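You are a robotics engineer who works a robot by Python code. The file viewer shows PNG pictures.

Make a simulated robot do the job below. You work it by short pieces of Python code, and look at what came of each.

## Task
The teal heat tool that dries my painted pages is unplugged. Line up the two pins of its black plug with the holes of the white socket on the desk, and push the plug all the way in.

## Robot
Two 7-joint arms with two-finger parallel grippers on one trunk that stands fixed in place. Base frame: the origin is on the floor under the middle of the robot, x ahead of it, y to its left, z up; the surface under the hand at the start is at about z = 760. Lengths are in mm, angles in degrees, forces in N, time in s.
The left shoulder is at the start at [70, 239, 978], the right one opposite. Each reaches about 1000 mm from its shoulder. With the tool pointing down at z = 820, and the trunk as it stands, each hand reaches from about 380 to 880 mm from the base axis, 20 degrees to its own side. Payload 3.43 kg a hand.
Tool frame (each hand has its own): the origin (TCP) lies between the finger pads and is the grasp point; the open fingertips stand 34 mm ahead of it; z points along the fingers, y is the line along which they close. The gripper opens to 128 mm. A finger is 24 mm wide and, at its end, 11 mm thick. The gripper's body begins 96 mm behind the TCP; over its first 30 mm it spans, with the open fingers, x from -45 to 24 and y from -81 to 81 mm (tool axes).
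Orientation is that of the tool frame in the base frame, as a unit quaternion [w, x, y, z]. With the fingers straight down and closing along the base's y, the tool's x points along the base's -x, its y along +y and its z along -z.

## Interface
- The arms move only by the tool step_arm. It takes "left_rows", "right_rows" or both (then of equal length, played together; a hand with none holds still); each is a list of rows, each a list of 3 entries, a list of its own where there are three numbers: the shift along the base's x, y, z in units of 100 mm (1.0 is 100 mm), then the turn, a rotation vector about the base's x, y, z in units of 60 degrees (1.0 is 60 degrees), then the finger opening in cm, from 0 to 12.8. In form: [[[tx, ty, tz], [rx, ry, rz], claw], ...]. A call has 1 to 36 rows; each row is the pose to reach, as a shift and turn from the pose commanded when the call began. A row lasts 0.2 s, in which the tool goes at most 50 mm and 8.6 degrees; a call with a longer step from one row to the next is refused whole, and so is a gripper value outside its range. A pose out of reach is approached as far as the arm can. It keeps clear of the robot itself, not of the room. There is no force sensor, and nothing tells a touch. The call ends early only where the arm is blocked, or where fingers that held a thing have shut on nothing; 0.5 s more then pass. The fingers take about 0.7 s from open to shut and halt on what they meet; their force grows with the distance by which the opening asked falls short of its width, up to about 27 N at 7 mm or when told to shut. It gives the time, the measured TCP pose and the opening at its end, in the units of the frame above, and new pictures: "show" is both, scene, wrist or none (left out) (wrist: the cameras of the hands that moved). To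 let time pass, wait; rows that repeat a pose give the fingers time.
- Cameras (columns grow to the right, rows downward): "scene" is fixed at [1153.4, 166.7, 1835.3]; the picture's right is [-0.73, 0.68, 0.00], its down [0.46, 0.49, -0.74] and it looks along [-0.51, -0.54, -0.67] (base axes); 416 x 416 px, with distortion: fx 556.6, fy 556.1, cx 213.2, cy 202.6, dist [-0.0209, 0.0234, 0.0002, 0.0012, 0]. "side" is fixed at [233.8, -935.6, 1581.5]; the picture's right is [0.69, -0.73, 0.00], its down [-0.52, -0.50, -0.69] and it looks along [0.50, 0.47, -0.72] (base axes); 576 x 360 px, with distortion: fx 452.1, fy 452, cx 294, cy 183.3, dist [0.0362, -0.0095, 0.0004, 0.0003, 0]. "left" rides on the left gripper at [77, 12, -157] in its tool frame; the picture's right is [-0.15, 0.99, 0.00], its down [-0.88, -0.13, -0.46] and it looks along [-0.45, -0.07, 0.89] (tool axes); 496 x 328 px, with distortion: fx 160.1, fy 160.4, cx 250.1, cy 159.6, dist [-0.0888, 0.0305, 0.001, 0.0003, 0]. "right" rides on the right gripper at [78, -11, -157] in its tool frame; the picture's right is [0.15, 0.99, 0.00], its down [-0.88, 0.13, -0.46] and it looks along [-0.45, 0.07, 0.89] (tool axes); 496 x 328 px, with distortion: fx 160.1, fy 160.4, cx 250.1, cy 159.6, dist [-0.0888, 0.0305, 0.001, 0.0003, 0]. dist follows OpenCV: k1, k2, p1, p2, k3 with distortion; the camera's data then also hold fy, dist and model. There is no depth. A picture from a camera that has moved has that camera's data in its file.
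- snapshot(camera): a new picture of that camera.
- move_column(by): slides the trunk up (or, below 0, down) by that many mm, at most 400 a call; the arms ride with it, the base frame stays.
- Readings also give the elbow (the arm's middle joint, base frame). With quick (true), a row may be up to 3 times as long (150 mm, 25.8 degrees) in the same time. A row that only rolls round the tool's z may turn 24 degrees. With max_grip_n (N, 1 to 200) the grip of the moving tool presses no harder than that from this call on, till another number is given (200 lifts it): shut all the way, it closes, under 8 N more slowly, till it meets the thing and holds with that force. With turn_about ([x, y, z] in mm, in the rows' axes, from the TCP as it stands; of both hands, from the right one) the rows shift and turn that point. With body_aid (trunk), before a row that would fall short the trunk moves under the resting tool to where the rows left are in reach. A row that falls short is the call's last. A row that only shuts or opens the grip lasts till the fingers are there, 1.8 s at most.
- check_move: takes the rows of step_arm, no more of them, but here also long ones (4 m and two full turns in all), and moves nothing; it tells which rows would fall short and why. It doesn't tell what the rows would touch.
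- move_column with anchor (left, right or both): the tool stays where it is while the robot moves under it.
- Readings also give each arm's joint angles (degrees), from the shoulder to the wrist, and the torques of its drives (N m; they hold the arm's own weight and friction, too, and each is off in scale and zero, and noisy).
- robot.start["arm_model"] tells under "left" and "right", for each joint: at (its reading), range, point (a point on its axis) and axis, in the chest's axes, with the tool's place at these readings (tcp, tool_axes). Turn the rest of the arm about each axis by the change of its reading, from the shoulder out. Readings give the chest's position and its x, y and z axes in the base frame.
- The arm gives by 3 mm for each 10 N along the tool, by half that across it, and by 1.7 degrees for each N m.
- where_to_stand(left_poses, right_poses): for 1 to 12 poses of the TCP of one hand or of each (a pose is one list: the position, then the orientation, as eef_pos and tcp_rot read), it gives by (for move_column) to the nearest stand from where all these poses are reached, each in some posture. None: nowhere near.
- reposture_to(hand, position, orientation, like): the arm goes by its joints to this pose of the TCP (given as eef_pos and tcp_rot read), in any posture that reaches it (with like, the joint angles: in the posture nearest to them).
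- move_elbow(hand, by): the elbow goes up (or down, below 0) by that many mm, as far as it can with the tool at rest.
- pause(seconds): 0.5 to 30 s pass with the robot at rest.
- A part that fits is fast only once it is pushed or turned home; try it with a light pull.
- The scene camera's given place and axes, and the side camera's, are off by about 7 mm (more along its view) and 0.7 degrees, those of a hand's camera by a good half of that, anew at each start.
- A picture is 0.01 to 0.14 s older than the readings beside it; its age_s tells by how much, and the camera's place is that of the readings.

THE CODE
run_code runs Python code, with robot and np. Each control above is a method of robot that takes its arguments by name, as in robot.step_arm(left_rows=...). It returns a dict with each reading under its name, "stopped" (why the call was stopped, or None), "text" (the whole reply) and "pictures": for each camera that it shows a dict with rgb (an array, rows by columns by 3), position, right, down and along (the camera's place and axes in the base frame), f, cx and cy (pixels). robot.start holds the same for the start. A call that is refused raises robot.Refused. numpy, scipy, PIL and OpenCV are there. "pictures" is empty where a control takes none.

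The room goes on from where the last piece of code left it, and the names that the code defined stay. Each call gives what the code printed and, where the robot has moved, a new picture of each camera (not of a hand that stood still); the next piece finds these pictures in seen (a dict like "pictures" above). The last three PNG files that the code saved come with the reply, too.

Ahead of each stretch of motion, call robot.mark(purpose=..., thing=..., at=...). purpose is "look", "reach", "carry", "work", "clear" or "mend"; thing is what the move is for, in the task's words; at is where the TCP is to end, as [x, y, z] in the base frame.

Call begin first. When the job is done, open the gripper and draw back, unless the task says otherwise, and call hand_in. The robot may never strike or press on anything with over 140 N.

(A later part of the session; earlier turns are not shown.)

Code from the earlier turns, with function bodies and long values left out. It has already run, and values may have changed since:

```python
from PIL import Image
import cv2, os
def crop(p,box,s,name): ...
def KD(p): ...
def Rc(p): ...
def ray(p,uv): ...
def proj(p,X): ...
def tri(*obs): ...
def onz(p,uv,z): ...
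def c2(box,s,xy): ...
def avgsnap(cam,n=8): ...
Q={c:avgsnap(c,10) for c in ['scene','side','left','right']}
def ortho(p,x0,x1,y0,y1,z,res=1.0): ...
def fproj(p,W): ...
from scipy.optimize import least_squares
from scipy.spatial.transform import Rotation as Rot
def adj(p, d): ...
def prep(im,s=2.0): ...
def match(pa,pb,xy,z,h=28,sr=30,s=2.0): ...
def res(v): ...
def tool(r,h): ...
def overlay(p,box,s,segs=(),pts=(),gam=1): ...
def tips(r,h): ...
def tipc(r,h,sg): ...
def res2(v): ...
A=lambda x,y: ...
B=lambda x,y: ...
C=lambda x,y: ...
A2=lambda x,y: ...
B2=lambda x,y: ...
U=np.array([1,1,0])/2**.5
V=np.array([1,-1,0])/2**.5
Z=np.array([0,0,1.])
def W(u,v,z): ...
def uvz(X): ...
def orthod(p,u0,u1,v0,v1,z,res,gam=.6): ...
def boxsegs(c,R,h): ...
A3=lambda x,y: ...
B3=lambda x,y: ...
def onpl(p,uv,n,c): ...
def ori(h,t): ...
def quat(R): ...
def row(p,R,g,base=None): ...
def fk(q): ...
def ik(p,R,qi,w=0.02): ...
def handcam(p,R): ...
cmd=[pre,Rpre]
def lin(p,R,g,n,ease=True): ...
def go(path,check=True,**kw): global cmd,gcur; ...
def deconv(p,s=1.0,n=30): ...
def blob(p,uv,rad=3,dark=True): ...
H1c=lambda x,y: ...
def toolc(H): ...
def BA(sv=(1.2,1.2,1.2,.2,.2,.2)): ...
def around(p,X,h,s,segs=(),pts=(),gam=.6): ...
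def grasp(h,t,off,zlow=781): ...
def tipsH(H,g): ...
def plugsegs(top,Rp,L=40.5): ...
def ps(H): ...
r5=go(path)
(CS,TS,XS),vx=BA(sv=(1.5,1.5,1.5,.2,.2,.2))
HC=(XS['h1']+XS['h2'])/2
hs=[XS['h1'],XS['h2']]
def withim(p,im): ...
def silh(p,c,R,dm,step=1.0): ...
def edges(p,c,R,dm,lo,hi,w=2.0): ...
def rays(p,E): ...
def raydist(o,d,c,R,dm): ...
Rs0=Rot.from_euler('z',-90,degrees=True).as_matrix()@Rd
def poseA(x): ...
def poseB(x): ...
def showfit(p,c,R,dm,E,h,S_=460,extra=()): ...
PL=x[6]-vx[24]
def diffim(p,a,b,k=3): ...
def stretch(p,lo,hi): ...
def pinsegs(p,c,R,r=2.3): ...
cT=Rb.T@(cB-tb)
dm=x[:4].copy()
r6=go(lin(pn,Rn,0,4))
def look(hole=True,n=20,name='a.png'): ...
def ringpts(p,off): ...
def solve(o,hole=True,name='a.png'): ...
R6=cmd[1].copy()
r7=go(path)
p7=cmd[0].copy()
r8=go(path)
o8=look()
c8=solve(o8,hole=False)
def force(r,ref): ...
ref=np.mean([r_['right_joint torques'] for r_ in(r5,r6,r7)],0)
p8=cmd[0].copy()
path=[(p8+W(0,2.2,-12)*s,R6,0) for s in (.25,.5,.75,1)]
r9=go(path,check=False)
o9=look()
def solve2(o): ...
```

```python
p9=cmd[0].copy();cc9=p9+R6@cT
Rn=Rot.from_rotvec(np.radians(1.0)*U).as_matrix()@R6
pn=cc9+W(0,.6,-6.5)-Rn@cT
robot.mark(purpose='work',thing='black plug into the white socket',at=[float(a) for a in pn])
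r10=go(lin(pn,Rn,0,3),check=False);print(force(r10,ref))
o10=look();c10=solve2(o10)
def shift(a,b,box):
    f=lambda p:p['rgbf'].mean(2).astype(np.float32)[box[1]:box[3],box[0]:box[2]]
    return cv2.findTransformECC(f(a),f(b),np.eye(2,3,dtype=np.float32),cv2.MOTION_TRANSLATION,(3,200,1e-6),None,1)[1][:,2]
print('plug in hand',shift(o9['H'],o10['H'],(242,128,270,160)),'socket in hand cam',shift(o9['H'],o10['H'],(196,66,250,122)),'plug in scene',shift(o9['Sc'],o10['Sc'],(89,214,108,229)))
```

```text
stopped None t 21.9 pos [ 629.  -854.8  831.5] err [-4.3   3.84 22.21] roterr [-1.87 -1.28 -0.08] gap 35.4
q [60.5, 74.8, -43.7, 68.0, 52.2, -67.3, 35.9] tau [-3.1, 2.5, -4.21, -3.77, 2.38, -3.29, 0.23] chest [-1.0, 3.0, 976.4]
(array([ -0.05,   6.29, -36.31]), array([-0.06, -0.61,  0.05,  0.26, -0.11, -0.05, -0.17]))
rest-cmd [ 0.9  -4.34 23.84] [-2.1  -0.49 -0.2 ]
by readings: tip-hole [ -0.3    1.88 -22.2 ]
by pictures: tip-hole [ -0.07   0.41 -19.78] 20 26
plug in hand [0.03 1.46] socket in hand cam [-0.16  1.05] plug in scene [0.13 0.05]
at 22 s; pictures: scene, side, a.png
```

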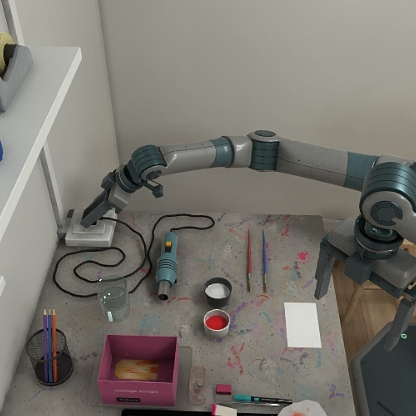

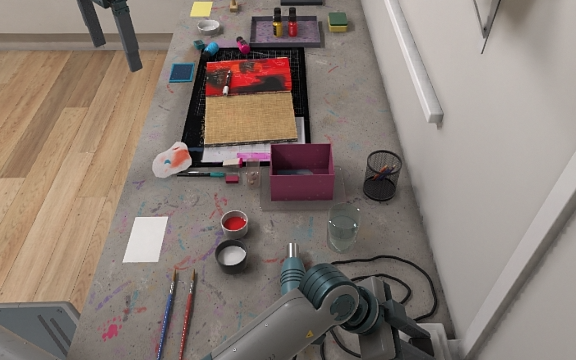

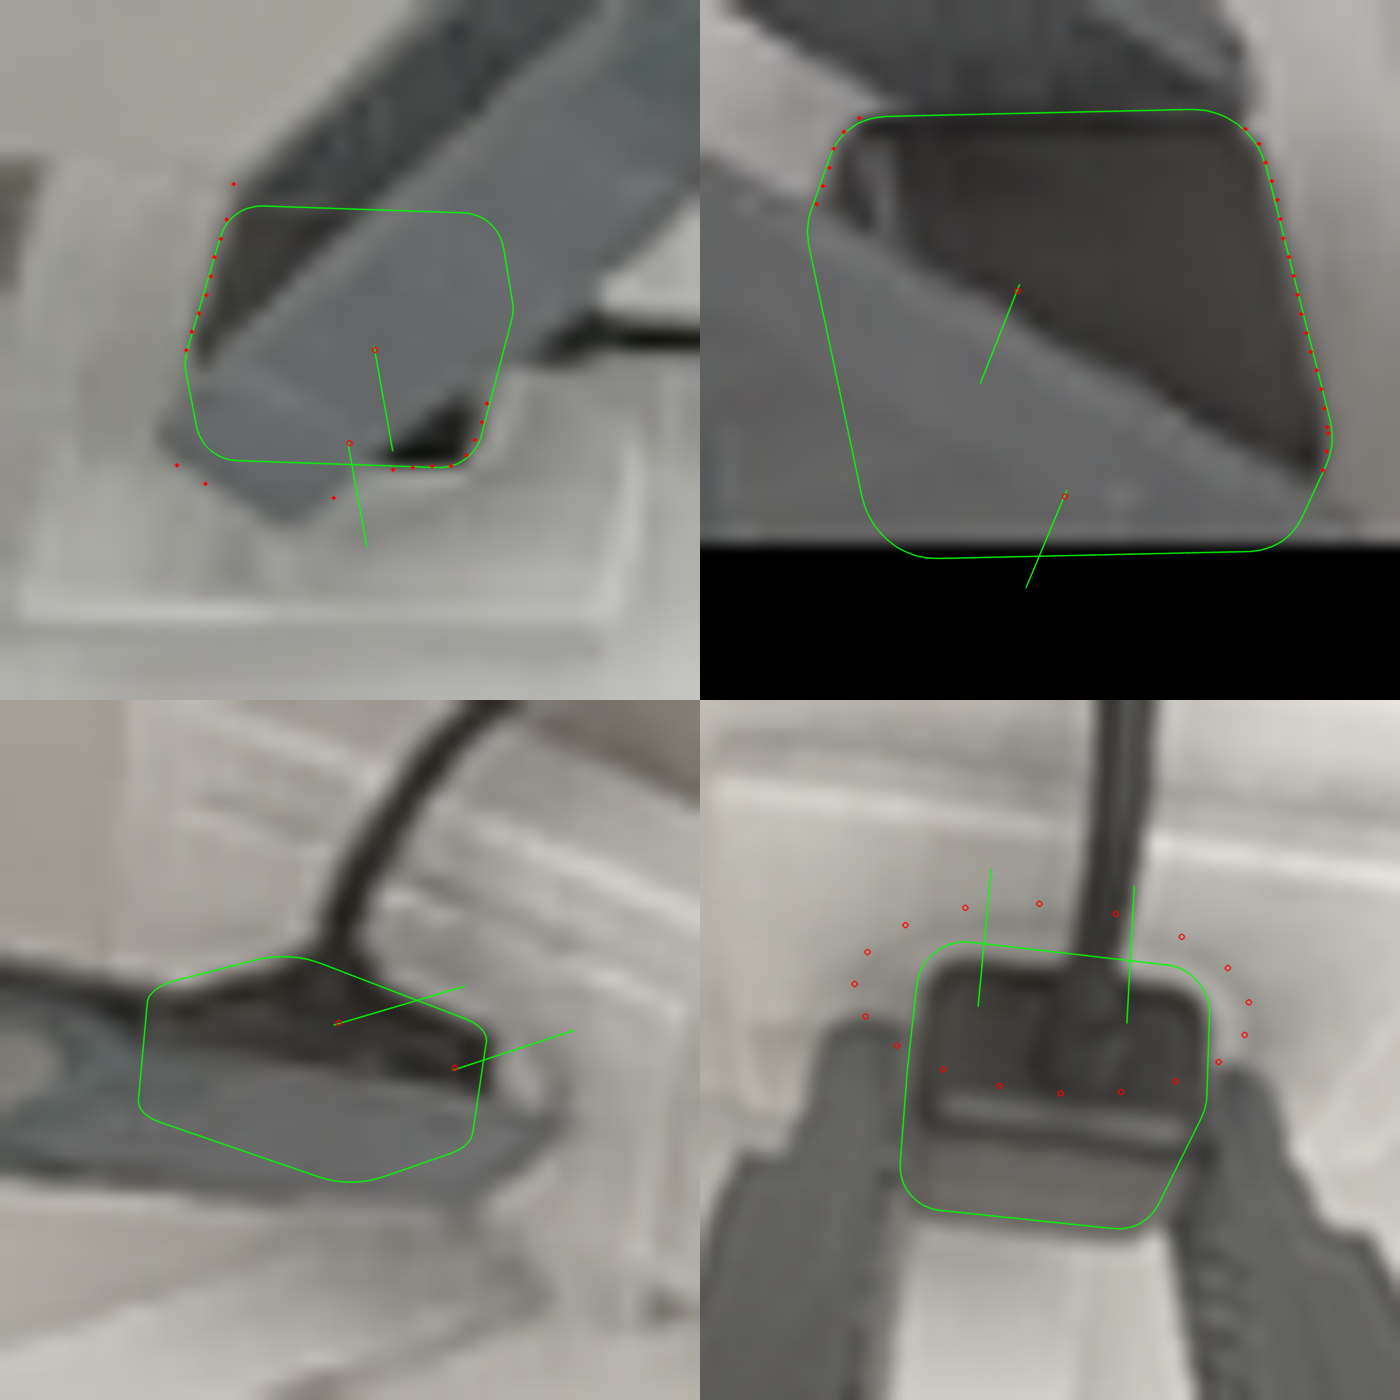

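```python
t10,R10=toolc(o10['H'])
Rneu=Rot.from_rotvec(np.radians(.3)*V+np.radians(.2)*U).as_matrix()@R10
pneu=t10-W(1.0,0.3,1.0)
pn=pneu+Z*3.5
robot.mark(purpose='work',thing='black plug (light pull to check)',at=[float(a) for a in pn])
r11=go(lin(pn,Rneu,0,7),check=False);print(force(r11,ref))
o11=look();c11=solve2(o11)
print('plug in hand',shift(o10['H'],o11['H'],(242,128,270,160)),'socket in hand cam',shift(o10['H'],o11['H'],(196,66,250,122)),'plug in scene',shift(o10['Sc'],o11['Sc'],(89,214,108,229)))
```

```text
stopped None t 23.6 pos [ 629.4 -855.   831.8] err [-0.55  0.42 -3.82] roterr [-0.08  0.47 -0.07] gap 35.1
q [60.9, 75.3, -43.3, 69.5, 52.1, -68.8, 36.3] tau [20.39, 15.78, 12.34, 3.35, -1.18, 1.95, 0.0] chest [3.4, -3.2, 976.9]
(array([-0.1 ,  1.23,  6.61]), array([ 0.16, -0.78,  0.47, -0.27, -0.03, -0.06,  0.06]))
rest-cmd [ 0.22  0.92 -4.07] [ 0.41 -0.44 -0.02]
by readings: tip-hole [ -1.22   1.91 -23.9 ]
by pictures: tip-hole [ -0.13   0.22 -19.56] 20 26
plug in hand [-0.08 -0.03] socket in hand cam [ 0.05 -0.47] plug in scene [-0.15 -0.1 ]
at 24 s; pictures: scene, left, side, a.png
```

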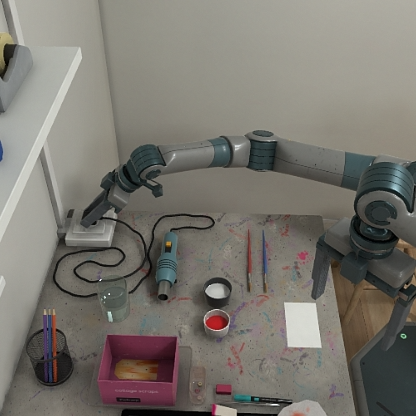

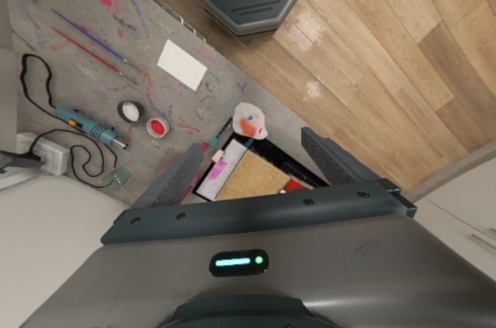

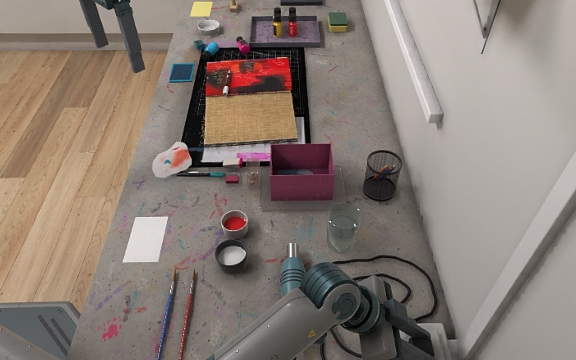

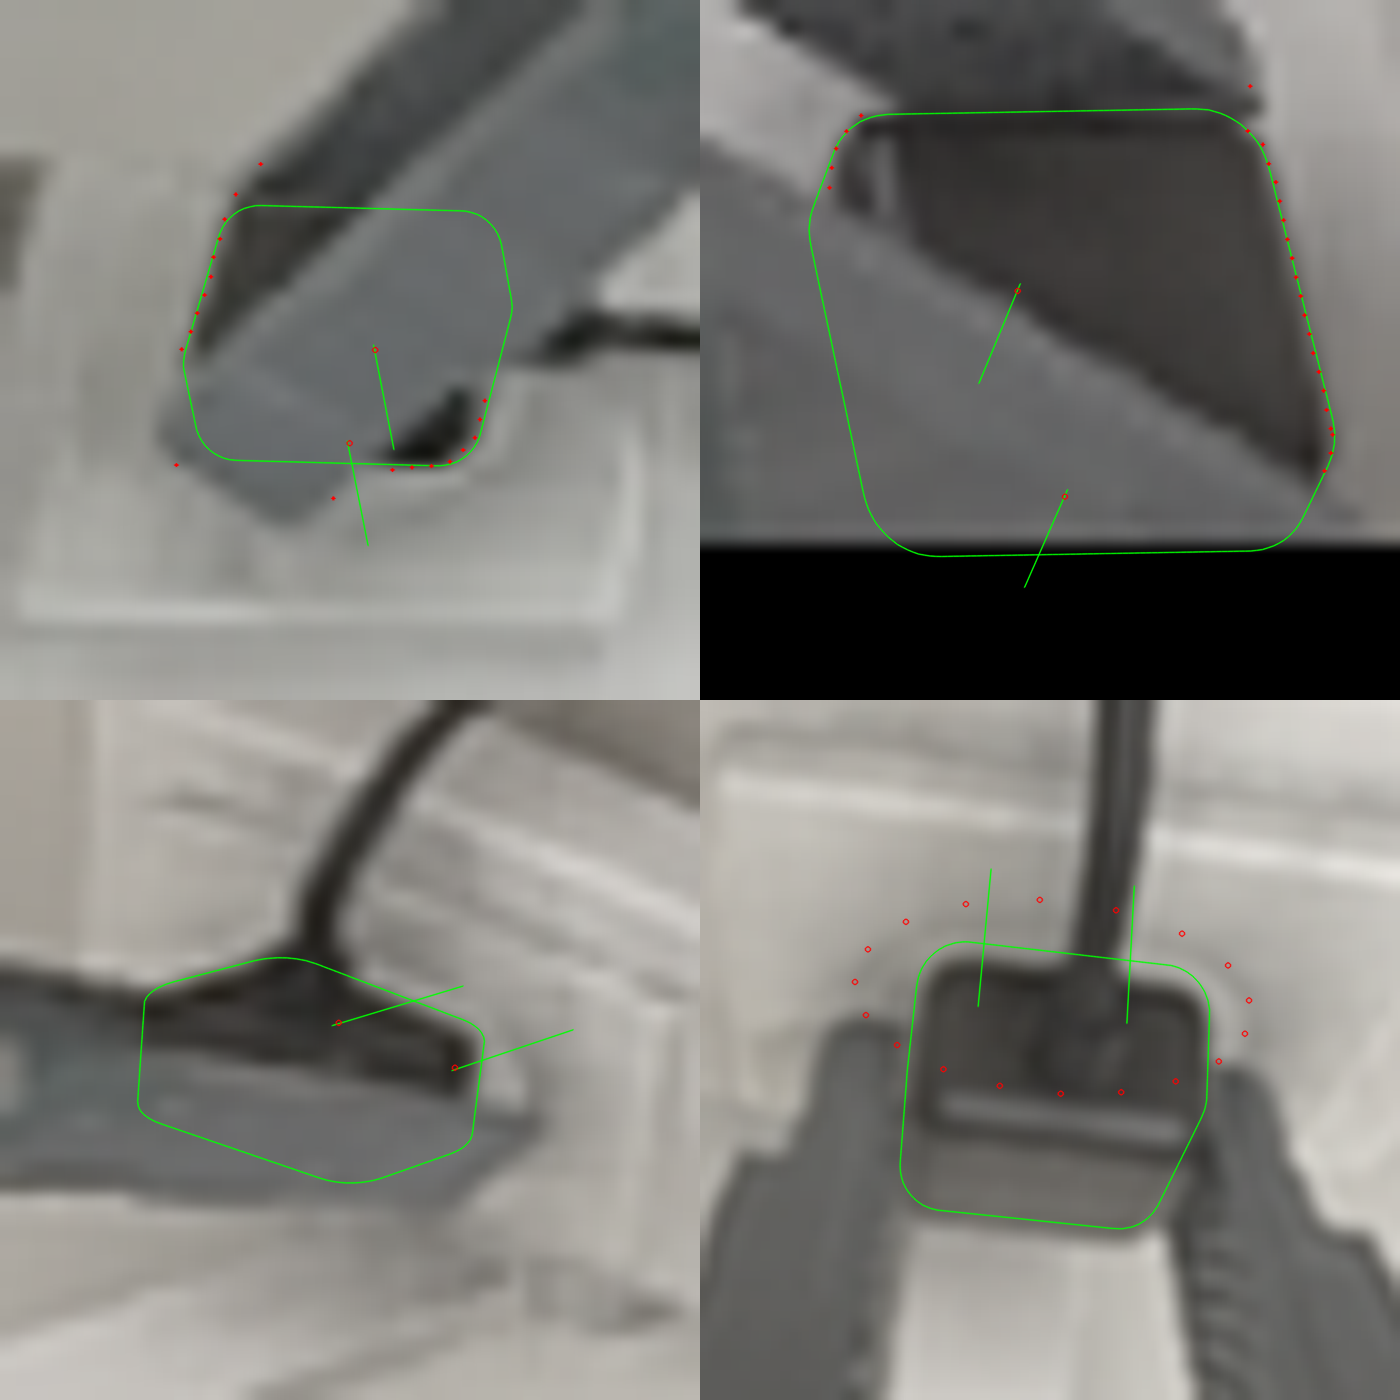

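```python
p11=cmd[0].copy();R11=cmd[1]
pend=p11+W(0,-95,125)
pa=p11-Z*2
path=[(pa,R11,36),(pa,R11,62),(pa+Z*2,R11,72)]+[(pa+Z*2+(pend-pa-Z*2)*s,R11,72) for s in (.05,.16,.33,.53,.73,.9,1)]
robot.mark(purpose='clear',thing='black plug',at=[float(a) for a in pend])
r12=go(path,check=False)
H12=avgsnap('right',15);Sc12=withim(CS['scene'],avgsnap('scene',5));Si12=withim(CS['side'],avgsnap('side',5));L12=deconv(withim(CS['left'],avgsnap('left',15)),.7,10)
y=np.r_[c11,0,0,0];pz=lambda y:(y[:3],Rs0@Rot.from_rotvec(np.radians(y[3:])).as_matrix())
for it in range(2):
    Es=[edges(p_,*pz(y),dm,55,80,1.5) for p_ in(Sc12,Si12,L12)];rs=[rays(p_,E) for p_,E in zip((Sc12,Si12,L12),Es)]
    y=least_squares(lambda y:np.concatenate([raydist(*r_,*pz(y),dm)/s for r_,s in zip(rs,(.6,.4,1))]+[y[3:]/4]),y,loss='cauchy').x
print('centre-hole',uvz(y[:3]-HC),'half height',dm[2],'tilt',y[3:])
ims=[showfit(p_,*pz(y),dm,E,20,600) for p_,E in zip((Sc12,Si12,L12),Es)]+[around(deconv(adj(H12,vx[18:24]),.9,10),HC,30,10)]
Image.fromarray(np.vstack([np.hstack(ims[:2]),np.hstack(ims[2:])])).save('a.png')
Image.fromarray(np.hstack([overlay(p_,(20,190,260,416),3) for p_ in(Q['scene'],Sc12)])).save('b.png')
```

```text
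stopped None t 26.3 pos [ 561.3 -788.4  961.8] err [-1.47 -0.15  1.18] roterr [-0.06 -0.21  0.14] gap 72.0
q [67.2, 82.6, -37.4, 89.2, 55.3, -88.3, 41.6] tau [12.95, 10.97, 10.08, 1.22, -0.34, 0.54, 0.03] chest [2.5, -1.3, 976.7]
centre-hole [ 0.53 -0.16 12.52] half height 11.054326068404155 tilt [ 1.   -1.29 -0.31]
at 26 s; pictures: scene, right, side, a.png, b.png
```

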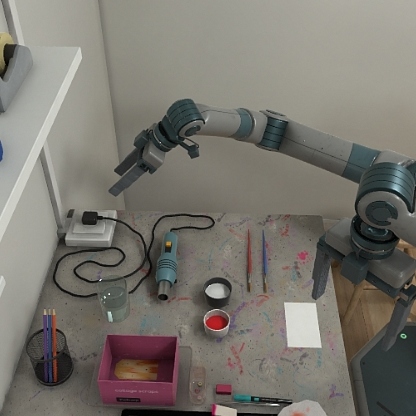

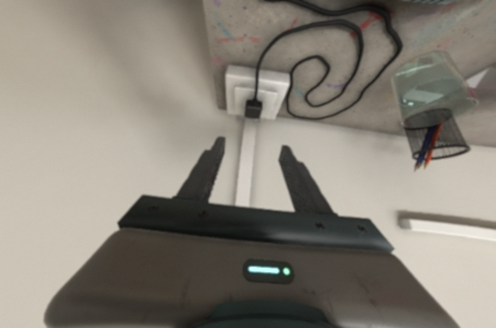

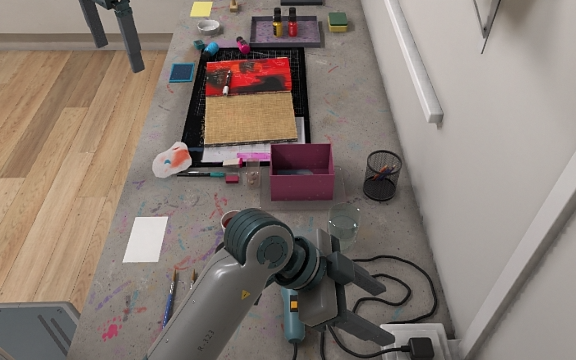

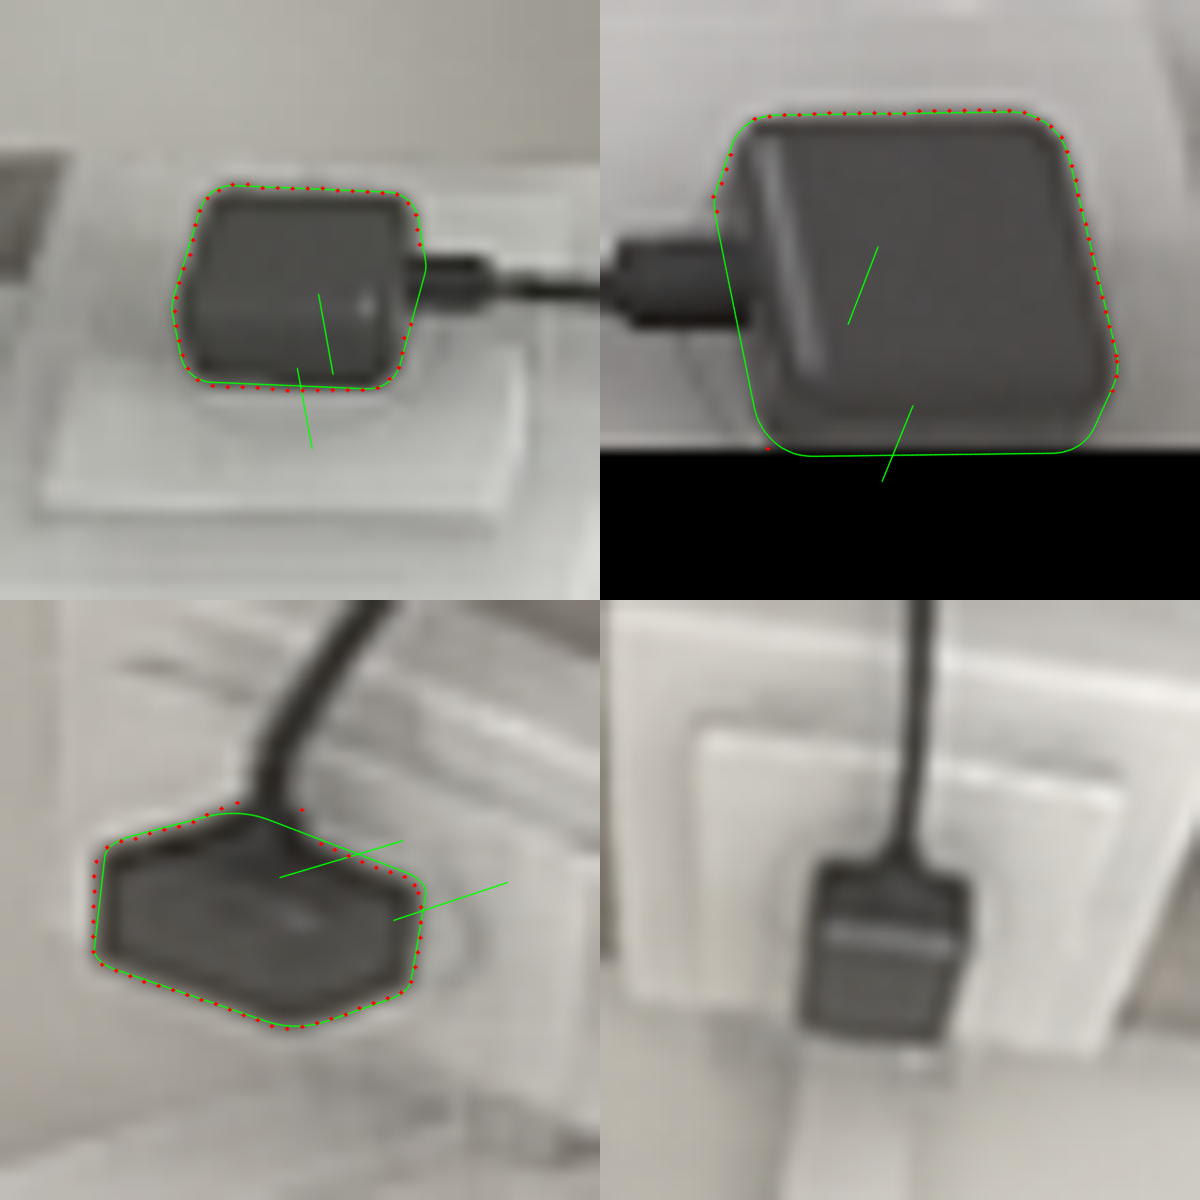

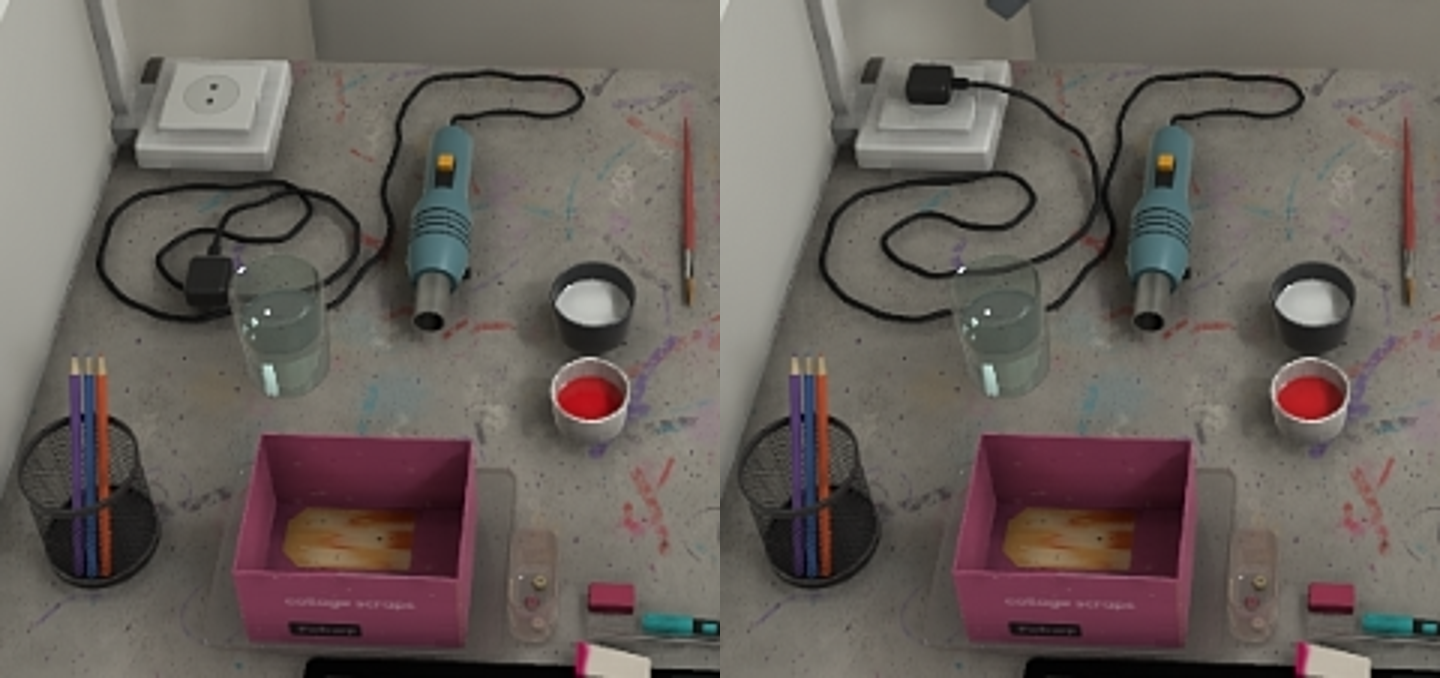

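```python
yy=np.r_[y[:3],dm]
ss=least_squares(lambda y:np.concatenate([raydist(*r_,y[:3],Rs0,y[3:])/s for r_,s in zip(rs,(.6,.4,1))]),yy,loss='cauchy').x
print(uvz(ss[:3]-HC),ss[3:],'gap',ss[2]-ss[5]-HC[2])
for nm,sc in [('29N',o9['Sc']),('36N',o10['Sc']),('pull',o11['Sc']),('free',Sc12)]:
    E=edges(sc,c10,Rs0,dm,55,80,1.5);P=fproj(sc,HC+W(17,-10,2))[0];E=E[np.linalg.norm(E-P,axis=1)<1.8]
    print(nm,E.round(2).tolist())
```

```text
[ 0.45 -0.07 12.41] [17.22 19.32 11.55  5.74] gap 0.8575332778734719
29N [[93.64, 224.47], [92.64, 224.49], [91.63, 224.61]]
36N [[93.64, 224.47], [92.63, 224.54], [91.63, 224.66]]
pull [[93.64, 224.47], [92.63, 224.54], [91.63, 224.66]]
free [[93.63, 224.52], [92.64, 224.49], [91.63, 224.51]]
at 26 s; pictures: none, as the robot has not moved
```

Request:
hand_in()

```text
Handed in.
```

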